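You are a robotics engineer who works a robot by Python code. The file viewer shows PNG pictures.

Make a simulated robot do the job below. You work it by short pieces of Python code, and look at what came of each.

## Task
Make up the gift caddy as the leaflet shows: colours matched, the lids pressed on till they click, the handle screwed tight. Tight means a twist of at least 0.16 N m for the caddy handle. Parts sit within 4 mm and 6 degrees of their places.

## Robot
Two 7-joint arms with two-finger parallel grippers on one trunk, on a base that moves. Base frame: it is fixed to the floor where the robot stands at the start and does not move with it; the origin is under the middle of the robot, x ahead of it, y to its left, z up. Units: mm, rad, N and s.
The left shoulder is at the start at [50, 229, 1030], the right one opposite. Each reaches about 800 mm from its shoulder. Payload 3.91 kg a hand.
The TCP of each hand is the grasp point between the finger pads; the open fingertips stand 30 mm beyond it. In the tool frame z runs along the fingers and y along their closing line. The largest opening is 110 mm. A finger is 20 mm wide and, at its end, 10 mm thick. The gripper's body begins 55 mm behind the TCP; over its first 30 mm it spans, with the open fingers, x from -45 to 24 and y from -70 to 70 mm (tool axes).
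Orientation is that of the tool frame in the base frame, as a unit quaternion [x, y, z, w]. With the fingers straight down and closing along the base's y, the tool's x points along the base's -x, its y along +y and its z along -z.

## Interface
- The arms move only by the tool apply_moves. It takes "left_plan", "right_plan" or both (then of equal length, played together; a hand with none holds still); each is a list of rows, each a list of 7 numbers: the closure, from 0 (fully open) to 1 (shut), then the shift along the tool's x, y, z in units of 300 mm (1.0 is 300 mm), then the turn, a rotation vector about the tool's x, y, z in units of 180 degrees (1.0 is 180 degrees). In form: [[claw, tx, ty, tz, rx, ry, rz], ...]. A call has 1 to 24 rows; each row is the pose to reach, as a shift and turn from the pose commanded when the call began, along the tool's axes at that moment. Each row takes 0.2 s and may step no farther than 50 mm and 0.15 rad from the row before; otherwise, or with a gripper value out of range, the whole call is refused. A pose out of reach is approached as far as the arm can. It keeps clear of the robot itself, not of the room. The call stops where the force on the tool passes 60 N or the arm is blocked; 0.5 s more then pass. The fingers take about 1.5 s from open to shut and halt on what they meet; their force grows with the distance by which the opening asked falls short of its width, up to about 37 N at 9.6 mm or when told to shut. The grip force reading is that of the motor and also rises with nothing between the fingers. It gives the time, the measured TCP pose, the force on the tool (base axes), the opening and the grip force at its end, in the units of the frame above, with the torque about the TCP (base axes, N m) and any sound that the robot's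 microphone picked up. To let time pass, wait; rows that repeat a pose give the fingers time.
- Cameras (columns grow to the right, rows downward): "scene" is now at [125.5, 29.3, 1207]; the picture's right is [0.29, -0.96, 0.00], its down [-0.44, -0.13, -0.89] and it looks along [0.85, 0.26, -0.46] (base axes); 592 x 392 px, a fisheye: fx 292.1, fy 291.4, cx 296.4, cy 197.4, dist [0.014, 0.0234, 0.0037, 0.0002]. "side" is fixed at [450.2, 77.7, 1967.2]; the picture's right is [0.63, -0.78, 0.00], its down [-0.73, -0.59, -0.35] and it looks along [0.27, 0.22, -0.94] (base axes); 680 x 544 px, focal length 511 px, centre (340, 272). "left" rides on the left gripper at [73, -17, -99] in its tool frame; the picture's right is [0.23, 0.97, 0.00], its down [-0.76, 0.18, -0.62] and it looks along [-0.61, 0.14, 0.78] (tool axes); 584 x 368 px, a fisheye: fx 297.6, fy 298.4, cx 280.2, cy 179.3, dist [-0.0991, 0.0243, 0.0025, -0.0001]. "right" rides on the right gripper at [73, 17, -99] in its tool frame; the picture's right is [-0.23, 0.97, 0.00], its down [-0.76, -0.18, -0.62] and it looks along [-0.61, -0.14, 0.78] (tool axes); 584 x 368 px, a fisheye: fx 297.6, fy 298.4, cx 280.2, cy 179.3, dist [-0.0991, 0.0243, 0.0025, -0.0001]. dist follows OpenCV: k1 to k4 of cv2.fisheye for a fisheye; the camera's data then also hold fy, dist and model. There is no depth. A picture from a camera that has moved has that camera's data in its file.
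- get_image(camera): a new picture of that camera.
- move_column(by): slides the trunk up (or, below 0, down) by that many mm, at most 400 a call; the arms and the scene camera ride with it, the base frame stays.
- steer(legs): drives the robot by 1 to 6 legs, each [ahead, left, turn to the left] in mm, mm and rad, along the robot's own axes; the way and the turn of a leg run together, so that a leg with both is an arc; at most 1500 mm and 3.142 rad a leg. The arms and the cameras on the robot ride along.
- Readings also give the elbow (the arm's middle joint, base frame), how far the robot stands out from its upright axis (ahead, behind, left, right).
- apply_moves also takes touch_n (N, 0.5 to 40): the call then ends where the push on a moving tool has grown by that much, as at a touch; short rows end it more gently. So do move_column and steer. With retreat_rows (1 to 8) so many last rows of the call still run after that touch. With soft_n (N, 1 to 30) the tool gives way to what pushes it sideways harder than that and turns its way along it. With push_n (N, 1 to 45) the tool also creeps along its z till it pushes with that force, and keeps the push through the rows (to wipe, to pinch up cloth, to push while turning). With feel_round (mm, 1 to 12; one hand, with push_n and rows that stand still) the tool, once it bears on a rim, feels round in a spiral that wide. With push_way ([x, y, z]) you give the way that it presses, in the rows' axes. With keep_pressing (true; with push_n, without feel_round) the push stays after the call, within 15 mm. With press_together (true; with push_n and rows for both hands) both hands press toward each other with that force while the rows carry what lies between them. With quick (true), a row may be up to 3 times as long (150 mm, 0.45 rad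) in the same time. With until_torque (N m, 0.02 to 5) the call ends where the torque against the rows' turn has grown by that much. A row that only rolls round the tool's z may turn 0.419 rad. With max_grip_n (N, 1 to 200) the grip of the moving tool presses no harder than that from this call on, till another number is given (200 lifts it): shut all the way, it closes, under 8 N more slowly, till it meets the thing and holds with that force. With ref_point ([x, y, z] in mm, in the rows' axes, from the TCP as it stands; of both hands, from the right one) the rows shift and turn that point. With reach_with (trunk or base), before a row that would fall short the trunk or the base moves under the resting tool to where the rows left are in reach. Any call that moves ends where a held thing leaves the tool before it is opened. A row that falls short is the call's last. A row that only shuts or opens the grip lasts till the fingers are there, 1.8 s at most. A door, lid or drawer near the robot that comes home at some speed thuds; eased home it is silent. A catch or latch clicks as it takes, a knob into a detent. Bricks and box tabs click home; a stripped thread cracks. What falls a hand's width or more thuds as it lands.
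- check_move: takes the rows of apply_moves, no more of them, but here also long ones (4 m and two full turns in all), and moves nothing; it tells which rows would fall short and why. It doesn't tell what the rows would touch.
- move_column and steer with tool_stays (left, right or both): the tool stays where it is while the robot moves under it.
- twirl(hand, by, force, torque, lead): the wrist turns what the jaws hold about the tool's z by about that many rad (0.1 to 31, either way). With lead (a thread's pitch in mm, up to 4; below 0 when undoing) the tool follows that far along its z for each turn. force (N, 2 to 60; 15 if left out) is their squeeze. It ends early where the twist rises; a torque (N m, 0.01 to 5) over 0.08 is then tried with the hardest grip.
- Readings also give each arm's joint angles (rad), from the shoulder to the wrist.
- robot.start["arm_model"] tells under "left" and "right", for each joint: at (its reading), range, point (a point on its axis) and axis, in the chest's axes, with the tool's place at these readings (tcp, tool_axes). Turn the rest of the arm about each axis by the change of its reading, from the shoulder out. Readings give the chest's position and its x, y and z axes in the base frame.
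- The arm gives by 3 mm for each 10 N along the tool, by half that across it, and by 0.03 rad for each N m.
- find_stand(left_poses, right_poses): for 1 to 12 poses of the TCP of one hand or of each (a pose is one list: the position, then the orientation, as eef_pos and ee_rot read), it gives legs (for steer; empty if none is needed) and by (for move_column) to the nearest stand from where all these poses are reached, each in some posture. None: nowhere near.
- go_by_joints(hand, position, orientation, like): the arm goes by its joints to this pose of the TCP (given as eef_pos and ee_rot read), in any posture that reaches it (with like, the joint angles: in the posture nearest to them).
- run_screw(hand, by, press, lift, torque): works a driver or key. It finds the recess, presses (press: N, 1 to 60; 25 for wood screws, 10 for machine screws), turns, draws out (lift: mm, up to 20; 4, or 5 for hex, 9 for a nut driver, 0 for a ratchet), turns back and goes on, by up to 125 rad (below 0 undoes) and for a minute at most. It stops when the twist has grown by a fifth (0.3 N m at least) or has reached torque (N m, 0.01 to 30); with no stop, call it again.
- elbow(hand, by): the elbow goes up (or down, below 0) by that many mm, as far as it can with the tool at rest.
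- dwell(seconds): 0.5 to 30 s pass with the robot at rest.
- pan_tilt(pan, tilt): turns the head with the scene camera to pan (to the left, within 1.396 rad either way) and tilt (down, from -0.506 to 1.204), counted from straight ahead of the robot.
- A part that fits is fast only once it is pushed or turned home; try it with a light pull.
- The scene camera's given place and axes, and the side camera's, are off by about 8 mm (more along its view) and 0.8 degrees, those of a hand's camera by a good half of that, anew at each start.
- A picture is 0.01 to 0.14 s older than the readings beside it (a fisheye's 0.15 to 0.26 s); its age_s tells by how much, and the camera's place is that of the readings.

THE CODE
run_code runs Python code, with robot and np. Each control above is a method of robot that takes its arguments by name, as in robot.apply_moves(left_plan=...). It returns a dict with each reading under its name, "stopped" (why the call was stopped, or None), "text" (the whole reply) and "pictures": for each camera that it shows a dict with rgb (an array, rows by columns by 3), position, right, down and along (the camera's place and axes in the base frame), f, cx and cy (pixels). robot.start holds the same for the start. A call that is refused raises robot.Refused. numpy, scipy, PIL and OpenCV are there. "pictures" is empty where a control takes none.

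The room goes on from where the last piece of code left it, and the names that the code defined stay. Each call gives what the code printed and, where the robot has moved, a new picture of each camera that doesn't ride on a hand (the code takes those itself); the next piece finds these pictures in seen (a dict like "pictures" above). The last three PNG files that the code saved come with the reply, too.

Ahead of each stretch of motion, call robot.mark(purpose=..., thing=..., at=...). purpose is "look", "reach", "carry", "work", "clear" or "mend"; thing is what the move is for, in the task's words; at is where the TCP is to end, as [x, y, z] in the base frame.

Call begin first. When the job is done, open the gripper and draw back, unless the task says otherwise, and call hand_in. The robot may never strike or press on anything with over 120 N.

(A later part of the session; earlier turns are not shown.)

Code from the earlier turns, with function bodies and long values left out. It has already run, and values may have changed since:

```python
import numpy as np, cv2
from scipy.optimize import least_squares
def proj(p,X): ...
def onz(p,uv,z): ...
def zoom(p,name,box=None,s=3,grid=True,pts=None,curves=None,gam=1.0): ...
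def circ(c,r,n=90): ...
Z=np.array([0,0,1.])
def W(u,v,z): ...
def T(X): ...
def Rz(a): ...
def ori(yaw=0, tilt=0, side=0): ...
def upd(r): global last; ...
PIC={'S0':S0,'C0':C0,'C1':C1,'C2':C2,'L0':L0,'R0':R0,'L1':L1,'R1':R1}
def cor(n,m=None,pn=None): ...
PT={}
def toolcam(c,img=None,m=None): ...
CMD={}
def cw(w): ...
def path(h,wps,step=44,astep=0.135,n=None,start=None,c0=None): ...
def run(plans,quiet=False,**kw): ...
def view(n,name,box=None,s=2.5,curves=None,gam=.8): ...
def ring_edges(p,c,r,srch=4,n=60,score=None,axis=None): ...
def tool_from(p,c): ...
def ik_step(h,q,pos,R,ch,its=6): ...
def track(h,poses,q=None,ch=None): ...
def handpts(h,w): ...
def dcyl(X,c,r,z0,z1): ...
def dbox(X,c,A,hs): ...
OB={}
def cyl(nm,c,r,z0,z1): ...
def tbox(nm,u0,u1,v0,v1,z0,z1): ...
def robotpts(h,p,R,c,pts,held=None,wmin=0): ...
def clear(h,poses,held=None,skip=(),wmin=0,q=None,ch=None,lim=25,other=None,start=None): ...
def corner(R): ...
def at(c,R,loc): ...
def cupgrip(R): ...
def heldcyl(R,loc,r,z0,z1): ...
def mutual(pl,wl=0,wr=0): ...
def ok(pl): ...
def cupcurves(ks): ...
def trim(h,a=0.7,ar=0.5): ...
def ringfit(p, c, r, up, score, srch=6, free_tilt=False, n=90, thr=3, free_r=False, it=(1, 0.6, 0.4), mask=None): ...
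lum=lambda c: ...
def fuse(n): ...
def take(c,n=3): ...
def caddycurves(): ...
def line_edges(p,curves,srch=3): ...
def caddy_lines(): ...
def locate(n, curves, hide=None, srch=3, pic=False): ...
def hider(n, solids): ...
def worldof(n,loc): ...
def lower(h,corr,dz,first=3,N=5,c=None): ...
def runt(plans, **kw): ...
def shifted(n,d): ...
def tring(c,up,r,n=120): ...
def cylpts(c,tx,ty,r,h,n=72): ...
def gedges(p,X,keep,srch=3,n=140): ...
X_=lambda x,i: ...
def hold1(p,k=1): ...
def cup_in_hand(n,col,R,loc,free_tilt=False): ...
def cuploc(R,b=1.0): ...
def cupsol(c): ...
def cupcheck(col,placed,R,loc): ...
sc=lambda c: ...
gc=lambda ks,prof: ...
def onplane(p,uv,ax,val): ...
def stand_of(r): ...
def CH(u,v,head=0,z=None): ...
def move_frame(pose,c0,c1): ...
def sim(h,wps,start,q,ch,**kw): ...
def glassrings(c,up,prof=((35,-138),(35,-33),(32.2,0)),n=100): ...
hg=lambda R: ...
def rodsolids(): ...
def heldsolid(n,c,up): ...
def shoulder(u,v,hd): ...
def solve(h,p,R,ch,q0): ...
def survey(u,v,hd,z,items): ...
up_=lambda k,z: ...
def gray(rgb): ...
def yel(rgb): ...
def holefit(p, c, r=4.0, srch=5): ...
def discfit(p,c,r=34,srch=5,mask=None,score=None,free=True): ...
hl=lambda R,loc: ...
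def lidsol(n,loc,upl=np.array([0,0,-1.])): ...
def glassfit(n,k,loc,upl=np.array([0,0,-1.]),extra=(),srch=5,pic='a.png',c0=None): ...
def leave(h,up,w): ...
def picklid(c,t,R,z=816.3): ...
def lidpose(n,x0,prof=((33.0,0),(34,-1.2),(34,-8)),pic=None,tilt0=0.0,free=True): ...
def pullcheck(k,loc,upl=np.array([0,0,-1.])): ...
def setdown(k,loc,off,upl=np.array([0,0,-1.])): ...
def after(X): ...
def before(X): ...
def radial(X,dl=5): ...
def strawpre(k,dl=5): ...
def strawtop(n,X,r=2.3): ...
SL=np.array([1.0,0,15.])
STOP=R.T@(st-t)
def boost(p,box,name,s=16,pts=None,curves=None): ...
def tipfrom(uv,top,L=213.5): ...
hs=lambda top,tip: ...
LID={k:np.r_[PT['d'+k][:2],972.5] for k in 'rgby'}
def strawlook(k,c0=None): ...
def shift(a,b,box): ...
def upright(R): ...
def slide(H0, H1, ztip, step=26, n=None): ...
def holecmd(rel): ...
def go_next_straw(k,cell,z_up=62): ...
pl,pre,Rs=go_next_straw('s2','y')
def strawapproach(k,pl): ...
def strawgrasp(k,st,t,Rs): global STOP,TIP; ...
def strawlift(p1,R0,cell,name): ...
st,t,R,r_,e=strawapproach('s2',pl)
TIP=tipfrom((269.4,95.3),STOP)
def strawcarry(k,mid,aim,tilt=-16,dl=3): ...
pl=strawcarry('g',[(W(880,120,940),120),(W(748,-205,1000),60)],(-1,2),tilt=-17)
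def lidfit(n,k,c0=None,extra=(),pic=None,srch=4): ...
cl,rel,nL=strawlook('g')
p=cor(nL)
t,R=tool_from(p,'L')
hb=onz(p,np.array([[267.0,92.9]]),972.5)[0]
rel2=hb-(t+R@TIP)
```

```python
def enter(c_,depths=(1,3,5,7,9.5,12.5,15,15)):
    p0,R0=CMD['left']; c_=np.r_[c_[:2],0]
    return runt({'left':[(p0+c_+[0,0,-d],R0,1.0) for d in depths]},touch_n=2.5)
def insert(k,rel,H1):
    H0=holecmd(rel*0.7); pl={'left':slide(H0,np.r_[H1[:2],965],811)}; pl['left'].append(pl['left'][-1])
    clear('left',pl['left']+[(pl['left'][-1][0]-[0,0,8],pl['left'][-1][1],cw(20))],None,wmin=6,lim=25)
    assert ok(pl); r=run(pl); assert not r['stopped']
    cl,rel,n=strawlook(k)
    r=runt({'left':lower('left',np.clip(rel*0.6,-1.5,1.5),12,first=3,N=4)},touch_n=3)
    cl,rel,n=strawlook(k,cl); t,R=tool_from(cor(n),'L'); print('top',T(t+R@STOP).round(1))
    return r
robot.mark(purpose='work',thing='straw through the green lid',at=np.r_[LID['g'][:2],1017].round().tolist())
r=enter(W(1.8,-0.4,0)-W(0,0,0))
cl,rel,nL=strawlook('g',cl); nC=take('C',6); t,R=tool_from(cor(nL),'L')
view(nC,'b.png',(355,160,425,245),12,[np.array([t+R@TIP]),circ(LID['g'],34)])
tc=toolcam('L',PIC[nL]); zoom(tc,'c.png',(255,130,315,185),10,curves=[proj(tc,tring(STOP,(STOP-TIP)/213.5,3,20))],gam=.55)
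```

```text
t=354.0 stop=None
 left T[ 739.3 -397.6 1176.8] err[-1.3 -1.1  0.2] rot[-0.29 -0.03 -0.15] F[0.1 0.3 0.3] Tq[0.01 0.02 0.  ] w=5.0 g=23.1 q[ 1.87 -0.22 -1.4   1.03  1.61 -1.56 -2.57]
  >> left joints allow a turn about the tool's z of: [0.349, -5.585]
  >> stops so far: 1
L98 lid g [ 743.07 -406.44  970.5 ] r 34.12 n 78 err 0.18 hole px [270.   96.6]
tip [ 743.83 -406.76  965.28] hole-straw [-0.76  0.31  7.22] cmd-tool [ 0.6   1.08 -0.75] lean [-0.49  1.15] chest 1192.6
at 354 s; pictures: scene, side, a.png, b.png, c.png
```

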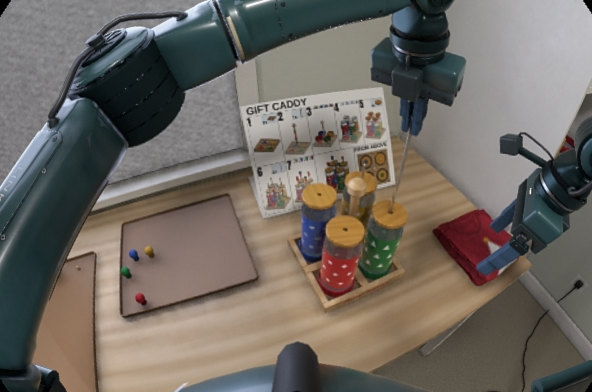

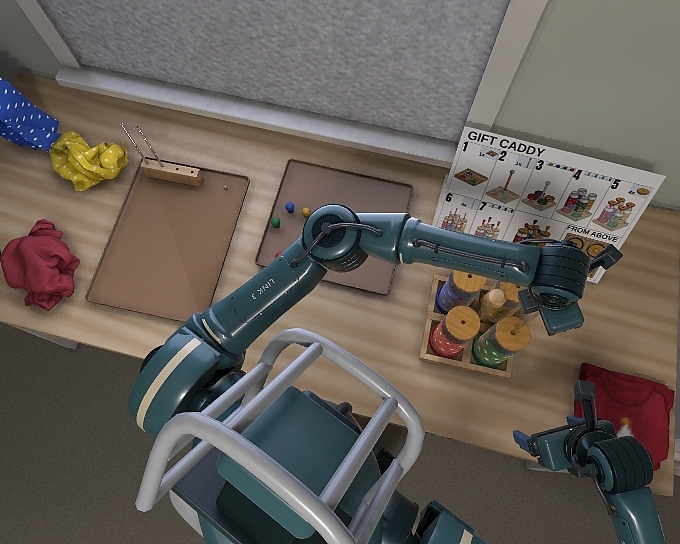

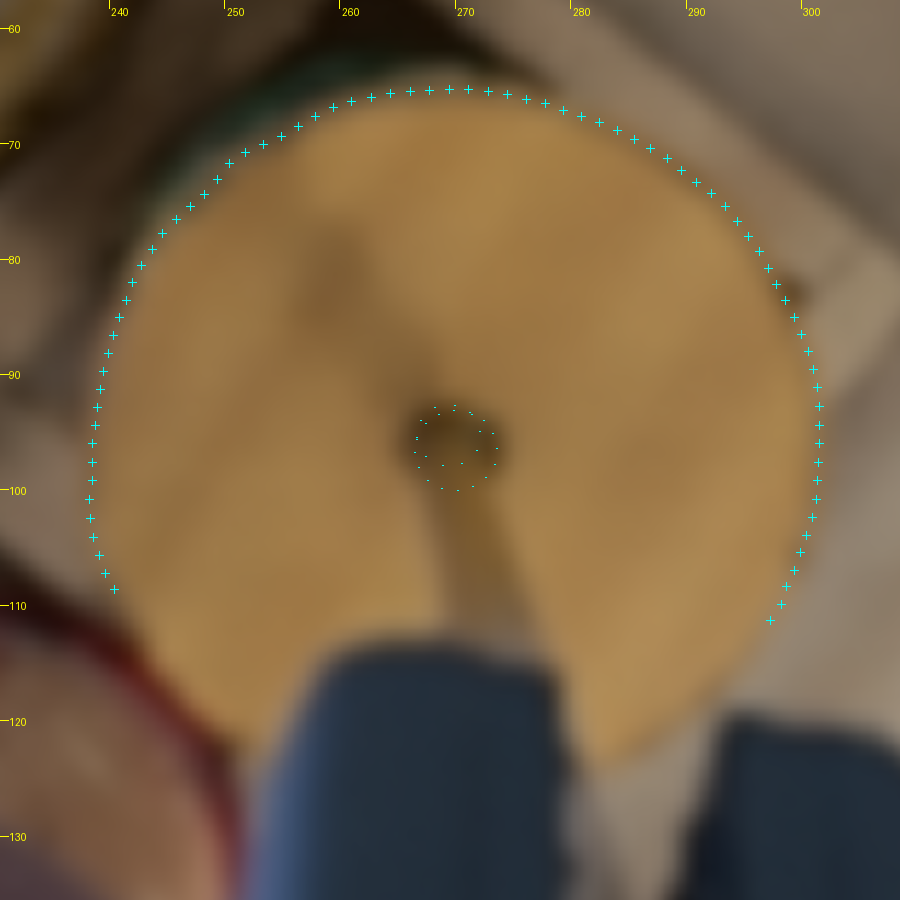

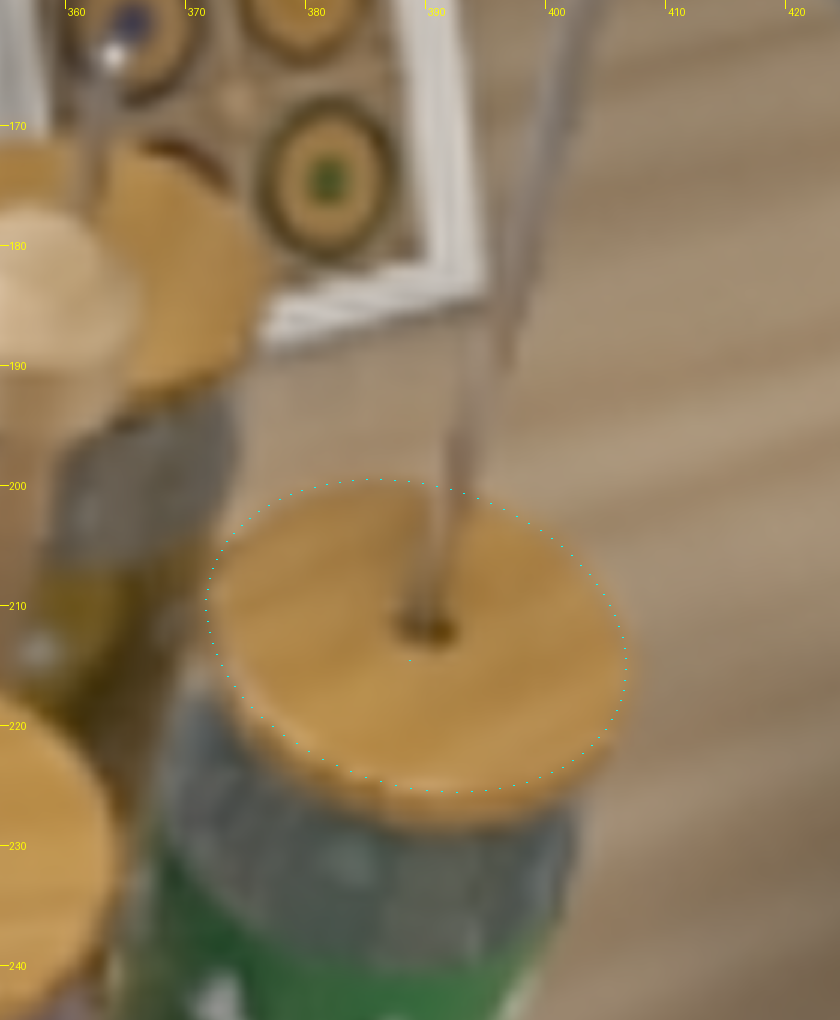

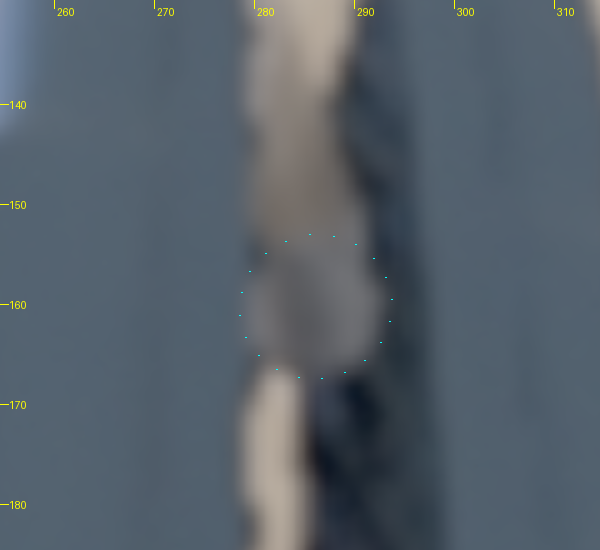

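```python
H1=LID['g']+W(0,0.7,0)-W(0,0,0)
mutual({'left':slide(holecmd(rel*0.7),np.r_[H1[:2],965],803)},22,0)
r=insert('g',rel,H1)
```

```text
between the arms (62, 'body', 'cam', 2)
left 10 rows; ik err 0.1 q [ 1.6  -0.19 -1.6   1.15  1.44 -1.33 -2.48] limit margin [1.11 0.19 0.97 1.01 1.26 0.45 0.44] elbow [ 752.  -55. 1202.]
    [(10.7, 'finger', 'gg', 9), (22.4, 'finger', 'knob', 9)]
every row is in reach
t=356.2 stop=None
 left T[ 742.9 -401.3 1023.9] err[ 1.2 -0.4  0.6] rot[ 0.16  0.01 -0.21] F[-0.3 -0.2  0.1] Tq[0.   0.01 0.01] w=5.0 g=22.9 q[ 1.64 -0.19 -1.6   1.14  1.48 -1.34 -2.49]
  >> left joints allow a turn about the tool's z of: [0.524, -5.585]
  >> stops so far: 1
L99 lid g [ 744.   -405.88  970.5 ] r 34.62 n 47 err 0.11 hole px [279.5 130.8]
tip [ 745.55 -405.81  812.31] hole-straw [-1.38  0.36  8.  ] cmd-tool [-1.52  0.61 -1.32] lean [-0.06 -0.17] chest 1188.3
t=357.5 stop=stopped in row 4 (left hand): the force on the tool changed by as much as was asked; the commanded pose now lies on the row's line, as far along as the tool got
 left T[ 741.8 -401.7 1015.8] err[ 1.  -1.   4.5] rot[ 0.16  0.01 -0.21] F[-0.4 -0.4  0.3] Tq[-0.05  0.01 -0.01] w=5.0 g=23.2 q[ 1.62 -0.19 -1.61  1.15  1.47 -1.33 -2.48]
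  >> left joints allow a turn about the tool's z of: [0.524, -5.585]
  >> stops so far: 1
  >> stopped in row 4 (left hand): the force on the tool changed by as much as was asked; the commanded pose now lies on the row's line, as far along as the tool got
L100 lid g [ 743.93 -406.75  970.5 ] r 34.67 n 74 err 0.13 hole px [278.7 132.7]
tip [ 743.96 -406.69  803.8 ] hole-straw [0.03 0.2  8.  ] cmd-tool [-0.92  1.45 -0.91] lean [-0.02 -0.09] chest 1188.2
top [ 743.9 -407.  1017.3]
at 358 s; pictures: scene, side, a.png
```

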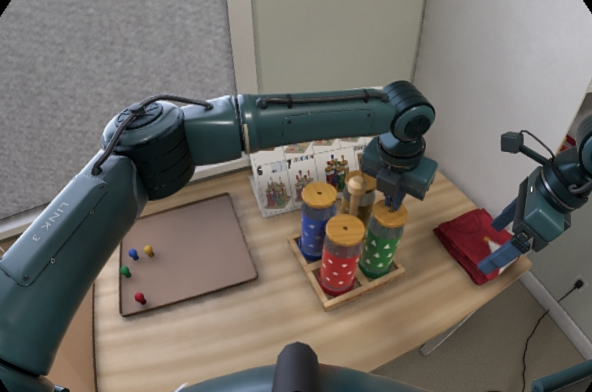

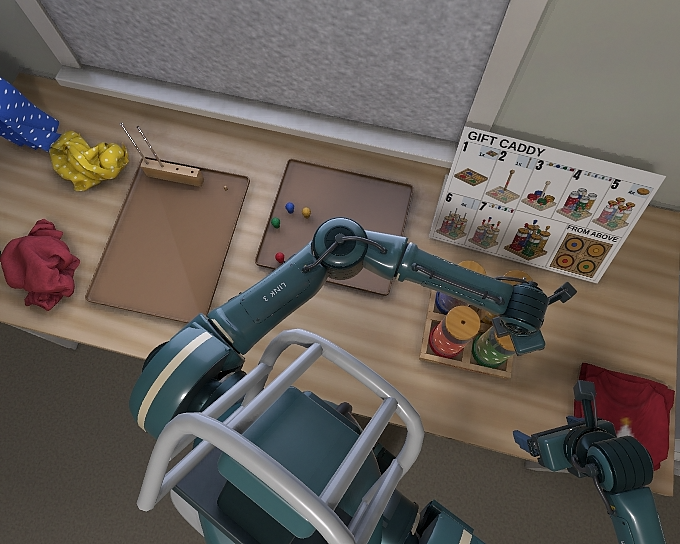

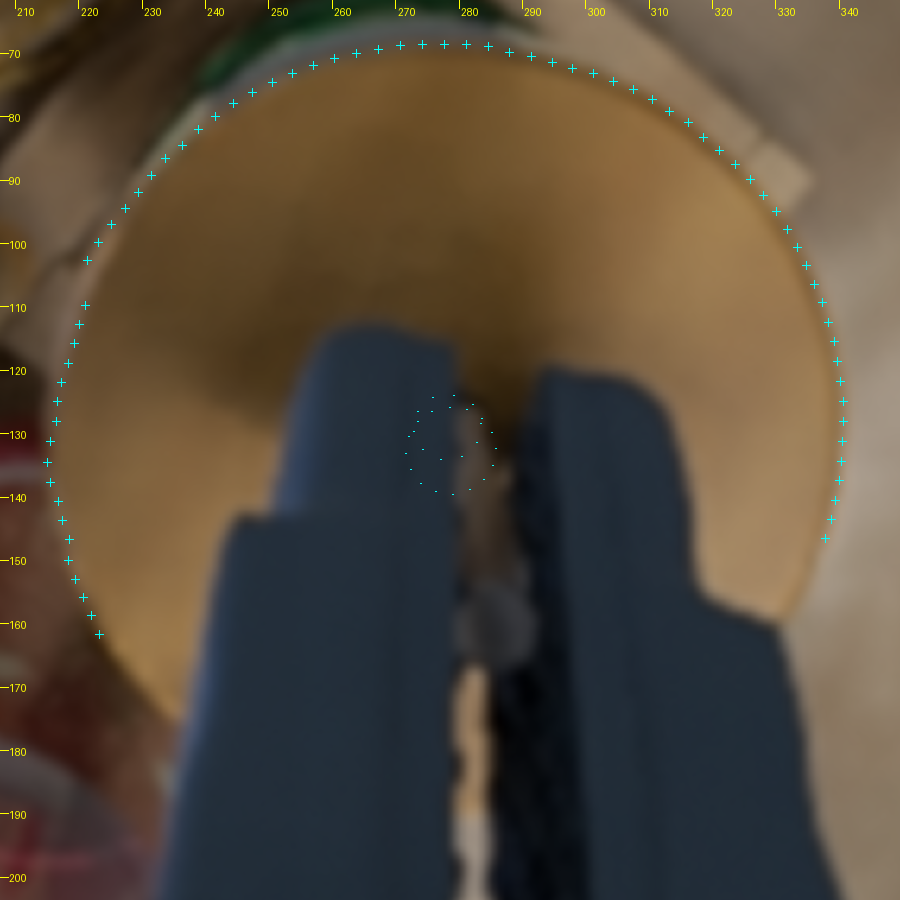

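```python
def release_straw(k,name):
    robot.mark(purpose='clear',thing='straw in the %s glass'%name,at=(CMD['left'][0]+[0,0,62]).round().tolist())
    r=run({'left':[(*CMD['left'],cw(22))]}); assert last['left_width']>18
cyl('sg',LID['g'][:2],5,972,1018)
pl,pre,Rs=go_next_straw('s3','g',z_up=66)
if ok(pl):
    release_straw('g','green')
    st,t,R,r_,e=strawapproach('s3',pl)
    if abs(r_-2.1)<0.5 and e<0.2:
        p1,R0=strawgrasp('s3',st,t,Rs); nL=strawlift(p1,R0,'b','blue')
```

```text
left 24 rows; ik err 0.0 q [ 1.64  1.43 -1.69  0.94  1.45 -1.3  -2.54] limit margin [1.17 0.21 0.87 0.42 1.33 0.41 0.44] elbow [ 685.  390. 1190.]
    [(5.4, 'finger', 's3', 23), (5.9, 'finger', 'sg', 0), (11.1, 'finger', 's4', 23), (19.1, 'finger', 'knob', 2), (23.5, 'finger', 'gg', 0)]
every row is in reach
t=358.3 stop=None
 left T[ 741.7 -401.7 1015.7] err[ 0.8 -1.1  0.5] rot[ 0.16  0.01 -0.21] F[-0.1  0.4 -0.3] Tq[-0.01  0.   -0.01] w=22.2 g=0.1 q[ 1.62 -0.19 -1.61  1.15  1.47 -1.33 -2.48]
  >> left joints allow a turn about the tool's z of: [0.524, -5.585]
  >> stops so far: 1
t=363.2 stop=None
 left T[1022.7  465.1 1043.7] err[-0.5 -2.1  1.1] rot[-0.11  0.09  0.03] F[ 0.1 -0.2  0.2] Tq[-0.03 -0.01 -0.01] w=22.9 g=0.1 q[ 1.6   1.43 -1.47  0.94  1.34 -1.45 -2.56]
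  >> left joints allow a turn about the tool's z of: [0.349, -5.411]
  >> stops so far: 1
straw [1026.87  470.58  998.5 ] r 1.93 e 0.04 cmd-tool [ 0.23  2.65 -1.16]
every row is in reach
t=364.6 stop=None
 left T[1023.5  467.8  998.6] err[ 0.5 -1.7  0.9] rot[-0.    0.1   0.04] F[-0.   0.1  0.1] Tq[ 0.02  0.01 -0.02] w=17.1 g=0.1 q[ 1.48  1.43 -1.5   0.94  1.42 -1.32 -2.55]
  >> left joints allow a turn about the tool's z of: [0.349, -5.411]
  >> stops so far: 1
top in tool [ 4.15 -0.68  1.45] off [-0.7  -0.66 -0.09] r 2.47 e 0.10
t=366.2 stop=None
 left T[1023.2  468.8  997.8] err[ 0.7 -1.   0.1] rot[-0.    0.1   0.04] F[-0.5  0.6  0.5] Tq[0.01 0.03 0.  ] w=4.8 g=22.6 q[ 1.48  1.44 -1.5   0.94  1.42 -1.32 -2.55]
  >> left joints allow a turn about the tool's z of: [0.349, -5.411]
  >> stops so far: 1
top in tool [4.82 0.3  1.36]
every row is in reach
t=367.9 stop=None
 left T[ 999.9  426.2 1083.2] err[-0.6 -1.5  0.5] rot[0.12 0.   0.05] F[ 0.4 -0.4  0. ] Tq[ 0.02 -0.02  0.  ] w=4.8 g=23.1 q[ 1.62  1.51 -1.37  1.2   1.29 -1.6  -2.41]
  >> left joints allow a turn about the tool's z of: [0.524, -5.411]
  >> stops so far: 1
tip model [[269.42  95.78]]
at 368 s; pictures: scene, side, a.png, b.png, c.png
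```

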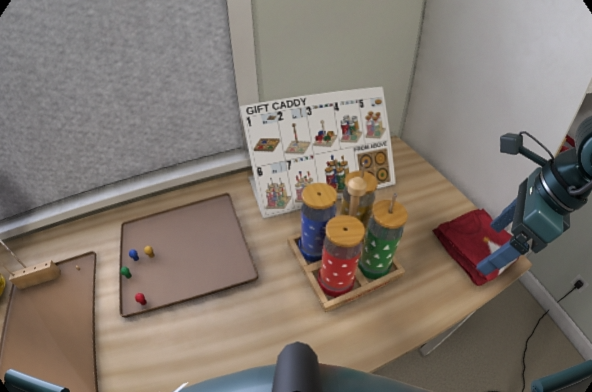

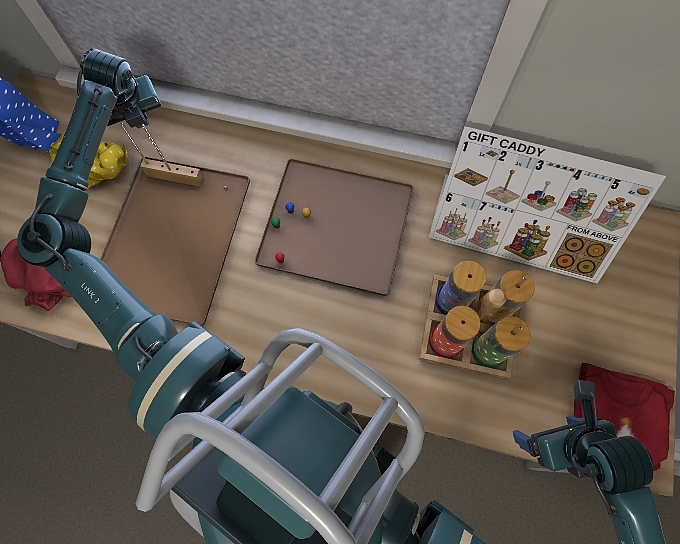

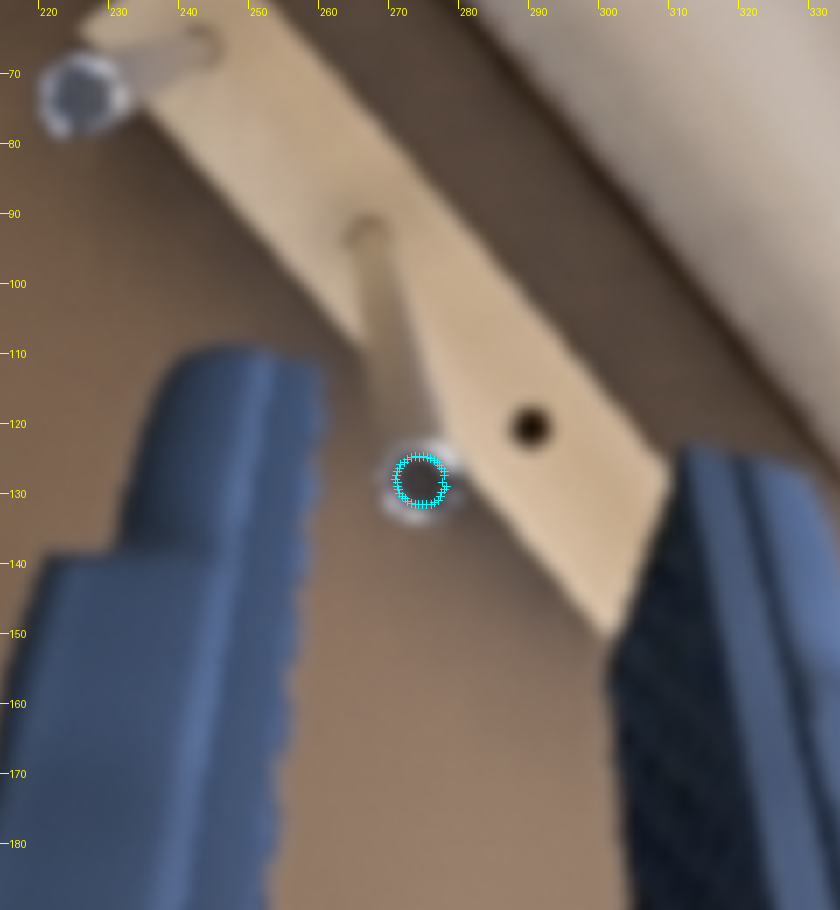

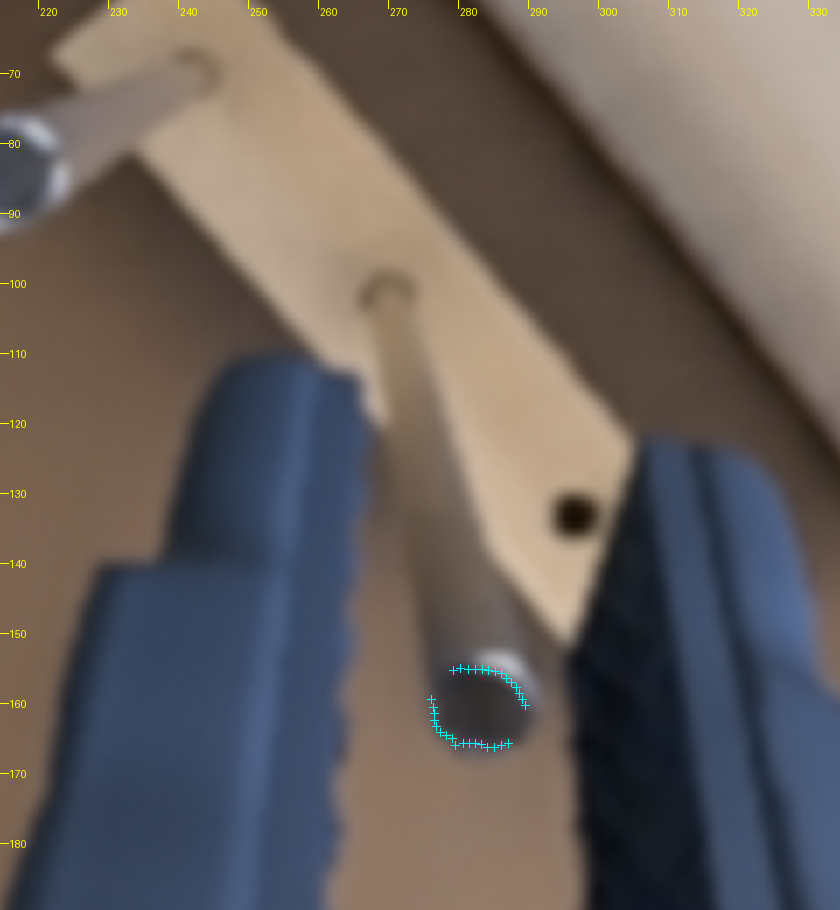

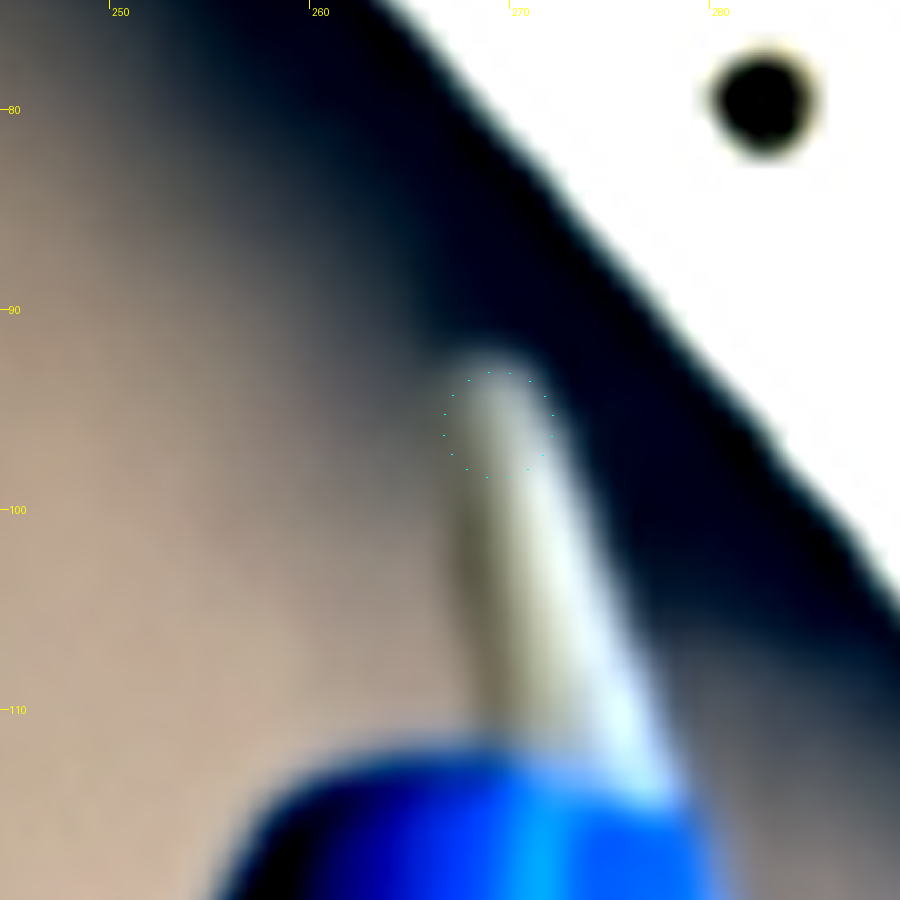

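```python
TIP=tipfrom((269.3,95.2),STOP)
pl=strawcarry('b',[(W(915,60,945),130),(W(855,-200,1000),50)],(0,1),tilt=-16,dl=5)
if ok(pl):
    r=run(pl); assert not r['stopped']
    cl,rel,nL=strawlook('b'); nC=take('C',6); t,R=tool_from(cor(nL),'L')
    view(nC,'b.png',(285,140,425,250),7,[np.array([t+R@TIP]),circ(LID['b'],34)])
```

```text
left 21 rows; ik err 0.0 q [ 1.82  0.07 -1.33  1.17  1.53 -1.69 -2.46] limit margin [1.13 0.47 1.19 0.62 1.28 0.17 0.54] elbow [ 782.   19. 1274.]
    [(6.5, 'held', 'gb', 18)]
between the arms (200, 'body', 'cam', 20)
every row is in reach
t=372.2 stop=None
 left T[ 840.5 -301.6 1194. ] err[0.  0.1 1. ] rot[-0.07 -0.15 -0.25] F[ 0.7 -0.1 -0.1] Tq[ 0.01  0.   -0.01] w=4.8 g=22.2 q[ 1.84  0.08 -1.35  1.17  1.55 -1.68 -2.46]
  >> left joints allow a turn about the tool's z of: [0.524, -5.411]
  >> stops so far: 1
L105 lid b [ 844.16 -306.22  970.5 ] r 34.60 n 77 err 0.32 hole px [269.6  95. ]
tip [ 845.09 -306.22  980.89] hole-straw [-0.93 -0.   -8.39] cmd-tool [-0.35  0.2  -1.37] lean [-0.31  0.1 ] chest 1189.5
at 372 s; pictures: scene, side, a.png, b.png
```

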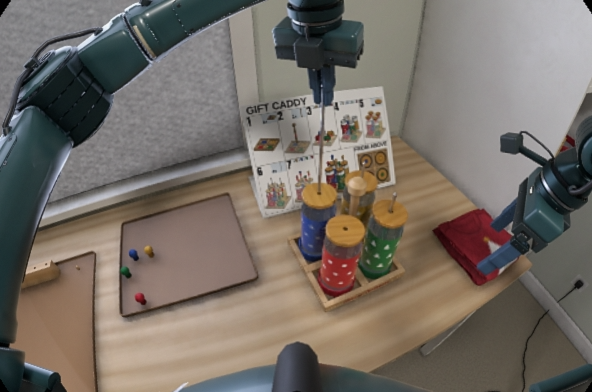

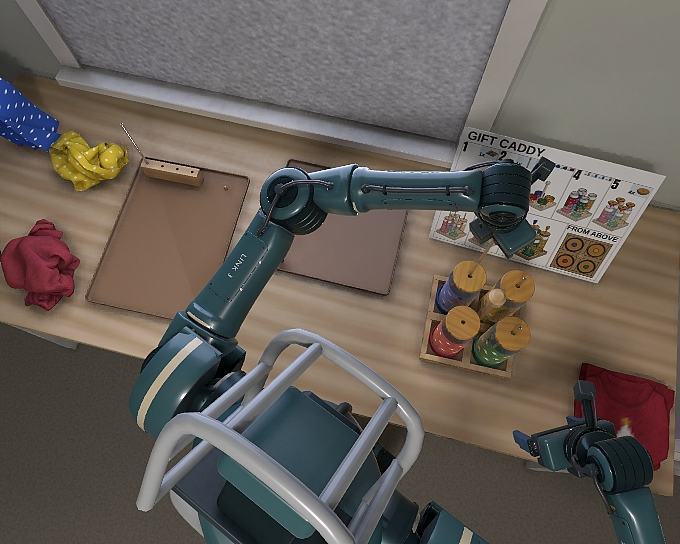

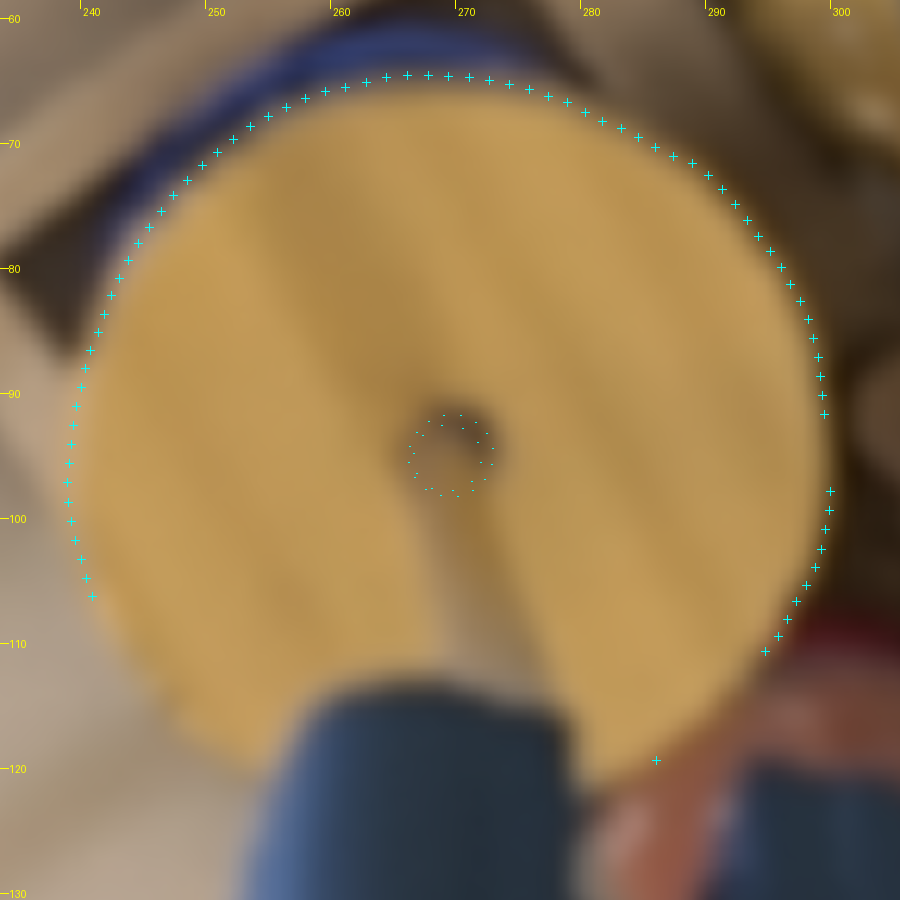

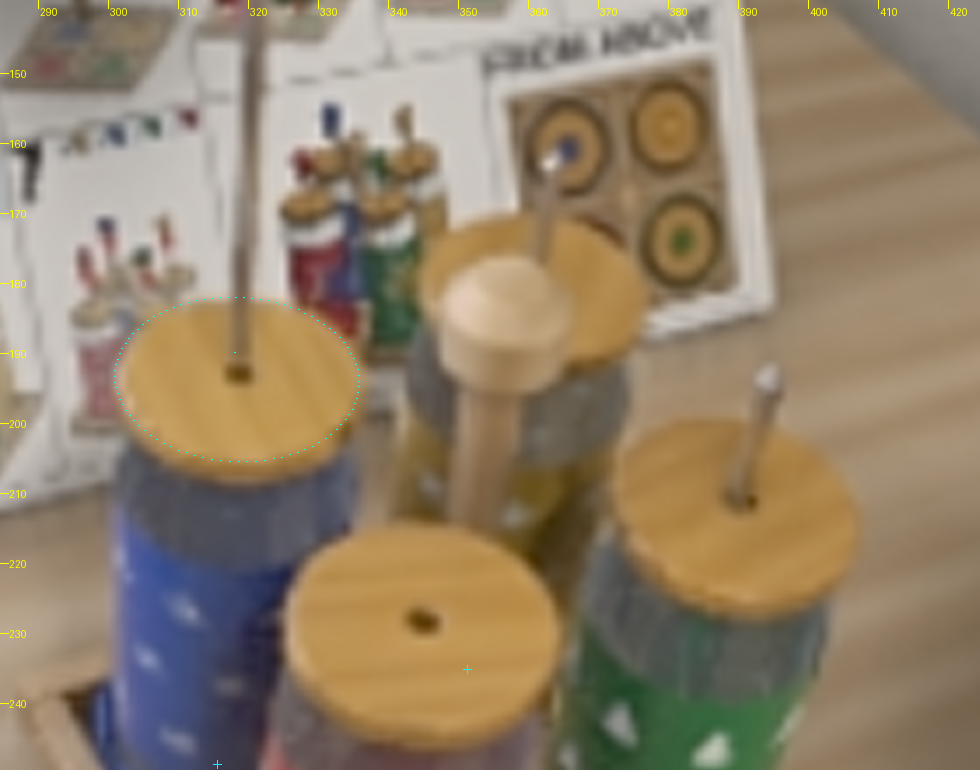

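```python
robot.mark(purpose='work',thing='straw through the blue lid',at=np.r_[LID['b'][:2],1017].round().tolist())
r=enter(W(-1.2,0,0)-W(0,0,0))
cl,rel,nL=strawlook('b',cl)
def slid(n):
    st,r_,e,E=strawtop(n,worldof(n,STOP),2.8) if 0 else (None,)*4
    tc=toolcam('L',PIC[n]); zoom(tc,'c.png',(255,130,315,185),10,curves=[proj(tc,tring(STOP,(STOP-TIP)/213.5,3,20))],gam=.55)
slid(nL)
if not r['stopped'] and np.linalg.norm(rel[:2])<1.6 and abs(r['left_contact_force'][2])<1.8:
    r=insert('b',rel,LID['b']+W(-0.3,0.5,0)-W(0,0,0))
```

```text
t=374.0 stop=None
 left T[ 840.4 -303.  1179.1] err[ 1.2 -1.3  1.1] rot[-0.07 -0.12 -0.11] F[-0.4 -0.3 -0.2] Tq[-0.01 -0.    0.01] w=4.7 g=22.3 q[ 1.82  0.08 -1.36  1.2   1.53 -1.66 -2.44]
  >> left joints allow a turn about the tool's z of: [0.524, -5.411]
  >> stops so far: 1
L106 lid b [ 844.52 -307.42  970.5 ] r 34.35 n 72 err 0.24 hole px [269.3  95.3]
tip [ 843.83 -307.16  965.87] hole-straw [ 0.69 -0.27  6.63] cmd-tool [-0.56  1.08 -1.36] lean [-0.24  0.12] chest 1189.5
left 10 rows; ik err 0.0 q [ 1.56  0.15 -1.52  1.36  1.35 -1.42 -2.35] limit margin [1.16 0.49 1.05 1.15 1.33 0.35 0.57] elbow [ 801.   36. 1186.]
    [(11.9, 'finger', 'gb', 9)]
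every row is in reach
t=376.0 stop=None
 left T[ 839.5 -303.1 1025.7] err[-1.3 -0.6  1.2] rot[-0.07 -0.22 -0.25] F[-0.8 -0.3 -0.3] Tq[-0.01 -0.   -0.01] w=4.7 g=22.9 q[ 1.57  0.15 -1.52  1.37  1.36 -1.42 -2.34]
  >> left joints allow a turn about the tool's z of: [0.524, -5.934]
  >> stops so far: 1
L107 lid b [ 844.65 -307.9   970.5 ] r 34.16 n 60 err 0.17 hole px [276.5 126.9]
tip [ 843.85 -307.99  811.48] hole-straw [ 1.5  -0.09  8.  ] cmd-tool [ 1.03  1.33 -0.46] lean [-0.26  0.07] chest 1192.5
t=377.5 stop=stopped in row 4 (left hand): the force on the tool changed by as much as was asked; the commanded pose now lies on the row's line, as far along as the tool got
 left T[ 841.3 -303.  1016.8] err[-0.3 -0.5  4.3] rot[ 0.   -0.12 -0.23] F[0.1 0.2 0.4] Tq[ 0.02 -0.02  0.01] w=4.7 g=22.8 q[ 1.55  0.15 -1.52  1.36  1.35 -1.41 -2.34]
  >> left joints allow a turn about the tool's z of: [0.524, -5.934]
  >> stops so far: 1
  >> stopped in row 4 (left hand): the force on the tool changed by as much as was asked; the commanded pose now lies on the row's line, as far along as the tool got
L108 lid b [ 843.2  -307.35  970.5 ] r 34.85 n 49 err 0.12 hole px [280.  133.8]
tip [ 844.81 -307.38  804.05] hole-straw [-1.13 -0.09  8.  ] cmd-tool [ 0.62  0.75 -1.94] lean [-0.17  0.04] chest 1192.5
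top [ 844.2 -307.2 1017.5]
at 377 s; pictures: scene, side, c.png, a.png
```

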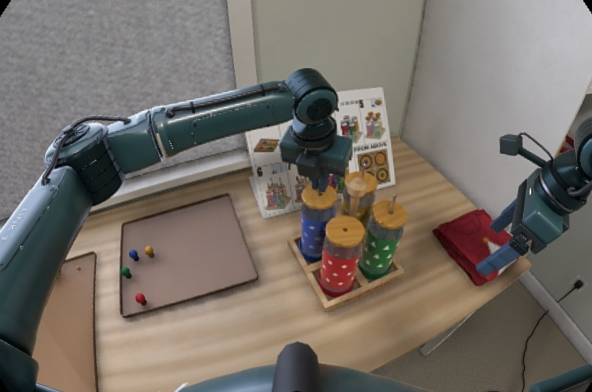

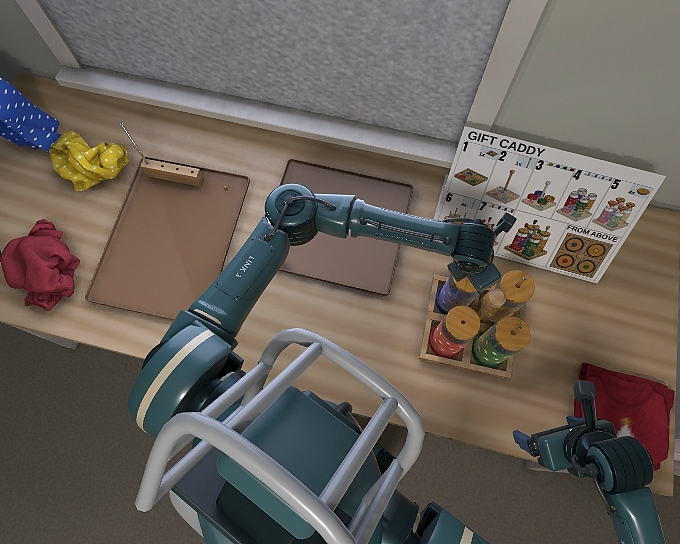

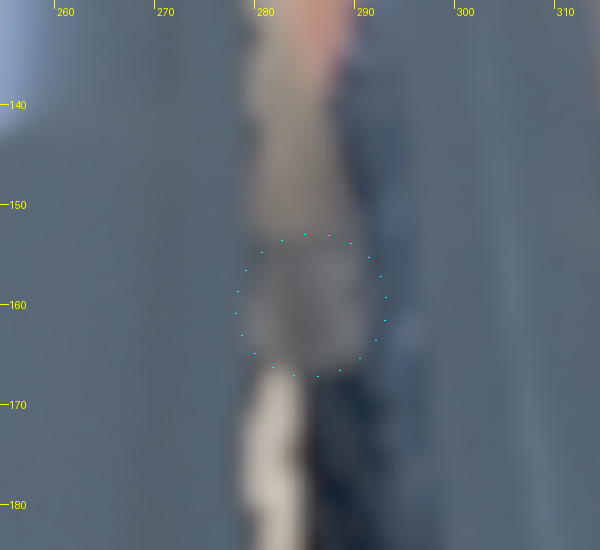

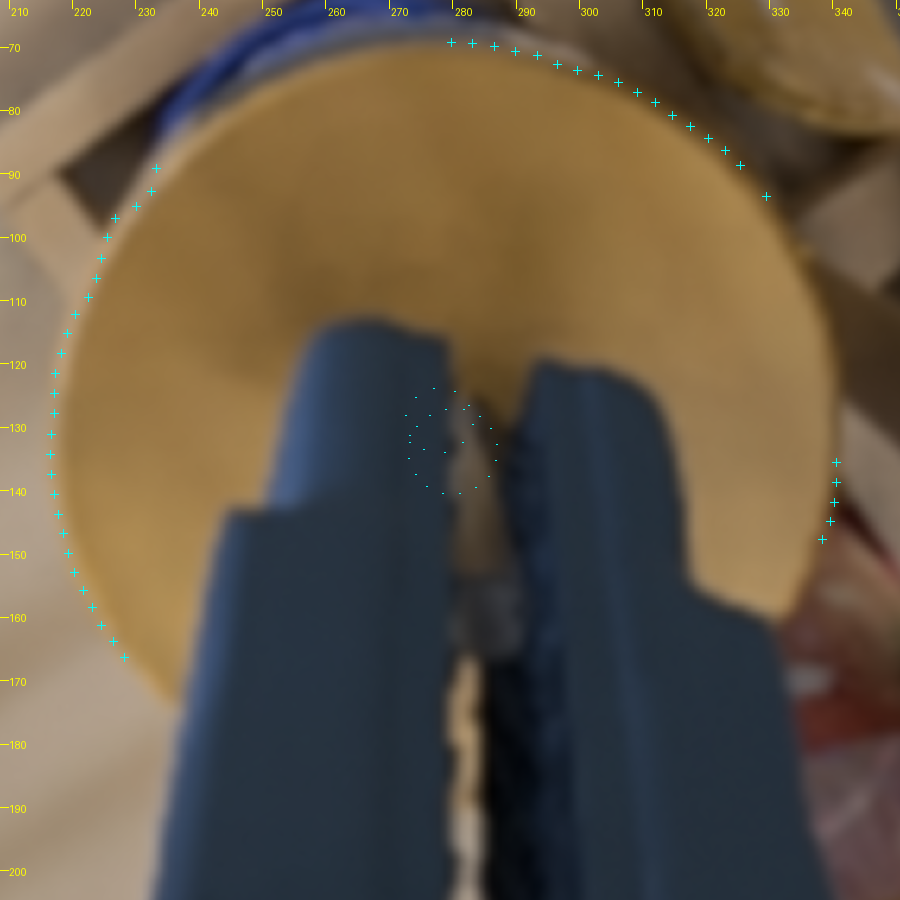

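```python
cyl('sb',LID['b'][:2],5,972,1018)
pl,pre,Rs=go_next_straw('s4','b',z_up=58)
if ok({'left':pl['left']+[(pre-[0,0,44],Rs,cw(18))]}):
    release_straw('b','blue')
    st,t,R,r_,e=strawapproach('s4',pl)
    if abs(r_-2.1)<0.5 and e<0.2:
        p1,R0=strawgrasp('s4',st,t,Rs); nL=strawlift(p1,R0,'r','red')
```

```text
left 22 rows; ik err 0.0 q [ 1.48  1.38 -1.49  0.73  1.44 -1.3  -2.66] limit margin [1.33 0.55 1.06 0.54 1.42 0.4  0.32] elbow [ 697.  379. 1187.]
    [(5.0, 'finger', 'sb', 0), (5.6, 'finger', 's4', 21), (23.9, 'finger', 'gb', 0), (28.7, 'finger', 'knob', 0)]
every row is in reach
t=378.0 stop=None
 left T[ 841.2 -303.  1016.7] err[-0.4 -0.4  1.1] rot[ 0.   -0.12 -0.23] F[-0.4 -0.6  0.5] Tq[-0.    0.01 -0.01] w=21.7 g=0.0 q[ 1.55  0.15 -1.52  1.36  1.35 -1.41 -2.34]
  >> left joints allow a turn about the tool's z of: [0.524, -5.934]
  >> stops so far: 1
t=382.5 stop=None
 left T[1021.4  505.1 1044.1] err[-1.  -1.8  1.5] rot[-0.08 -0.   -0.27] F[ 0.4  0.4 -0.3] Tq[ 0.    0.03 -0.01] w=21.9 g=0.1 q[ 1.57  1.38 -1.41  0.74  1.33 -1.43 -2.67]
  >> left joints allow a turn about the tool's z of: [0.349, -5.585]
  >> stops so far: 1
straw [1026.69  511.04  998.48] r 2.05 e 0.05 cmd-tool [ 0.67  1.42 -1.04]
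every row is in reach
t=384.1 stop=None
 left T[1022.8  507.7  998.1] err[-0.6 -1.2  0.3] rot[ 0.13  0.03 -0.15] F[-0.5  0.  -0.5] Tq[ 0.05  0.01 -0.01] w=17.2 g=0.0 q[ 1.44  1.38 -1.43  0.73  1.42 -1.31 -2.66]
  >> left joints allow a turn about the tool's z of: [0.349, -5.585]
  >> stops so far: 1
top in tool [ 4.56 -0.02  1.29] off [-0.32 -0.   -0.26] r 2.23 e 0.07
t=385.5 stop=None
 left T[1022.7  507.9  998.1] err[-0.6 -0.8  0.3] rot[ 0.13  0.03 -0.15] F[ 0.3 -0.8 -0.2] Tq[-0.    0.01 -0.03] w=4.9 g=22.0 q[ 1.44  1.38 -1.43  0.73  1.42 -1.31 -2.66]
  >> left joints allow a turn about the tool's z of: [0.349, -5.585]
  >> stops so far: 1
top in tool [4.75 0.3  1.35]
every row is in reach
t=387.2 stop=None
 left T[1001.8  466.3 1084.8] err[ 0.5 -0.4  2. ] rot[ 0.13  0.01 -0.09] F[ 0.9 -0.1 -0.2] Tq[-0.02  0.01  0.  ] w=4.9 g=22.4 q[ 1.6   1.49 -1.33  1.05  1.26 -1.58 -2.5 ]
  >> left joints allow a turn about the tool's z of: [0.524, -5.411]
  >> stops so far: 1
tip model [[269.41  95.84]]
at 387 s; pictures: scene, side, a.png, b.png, c.png
```

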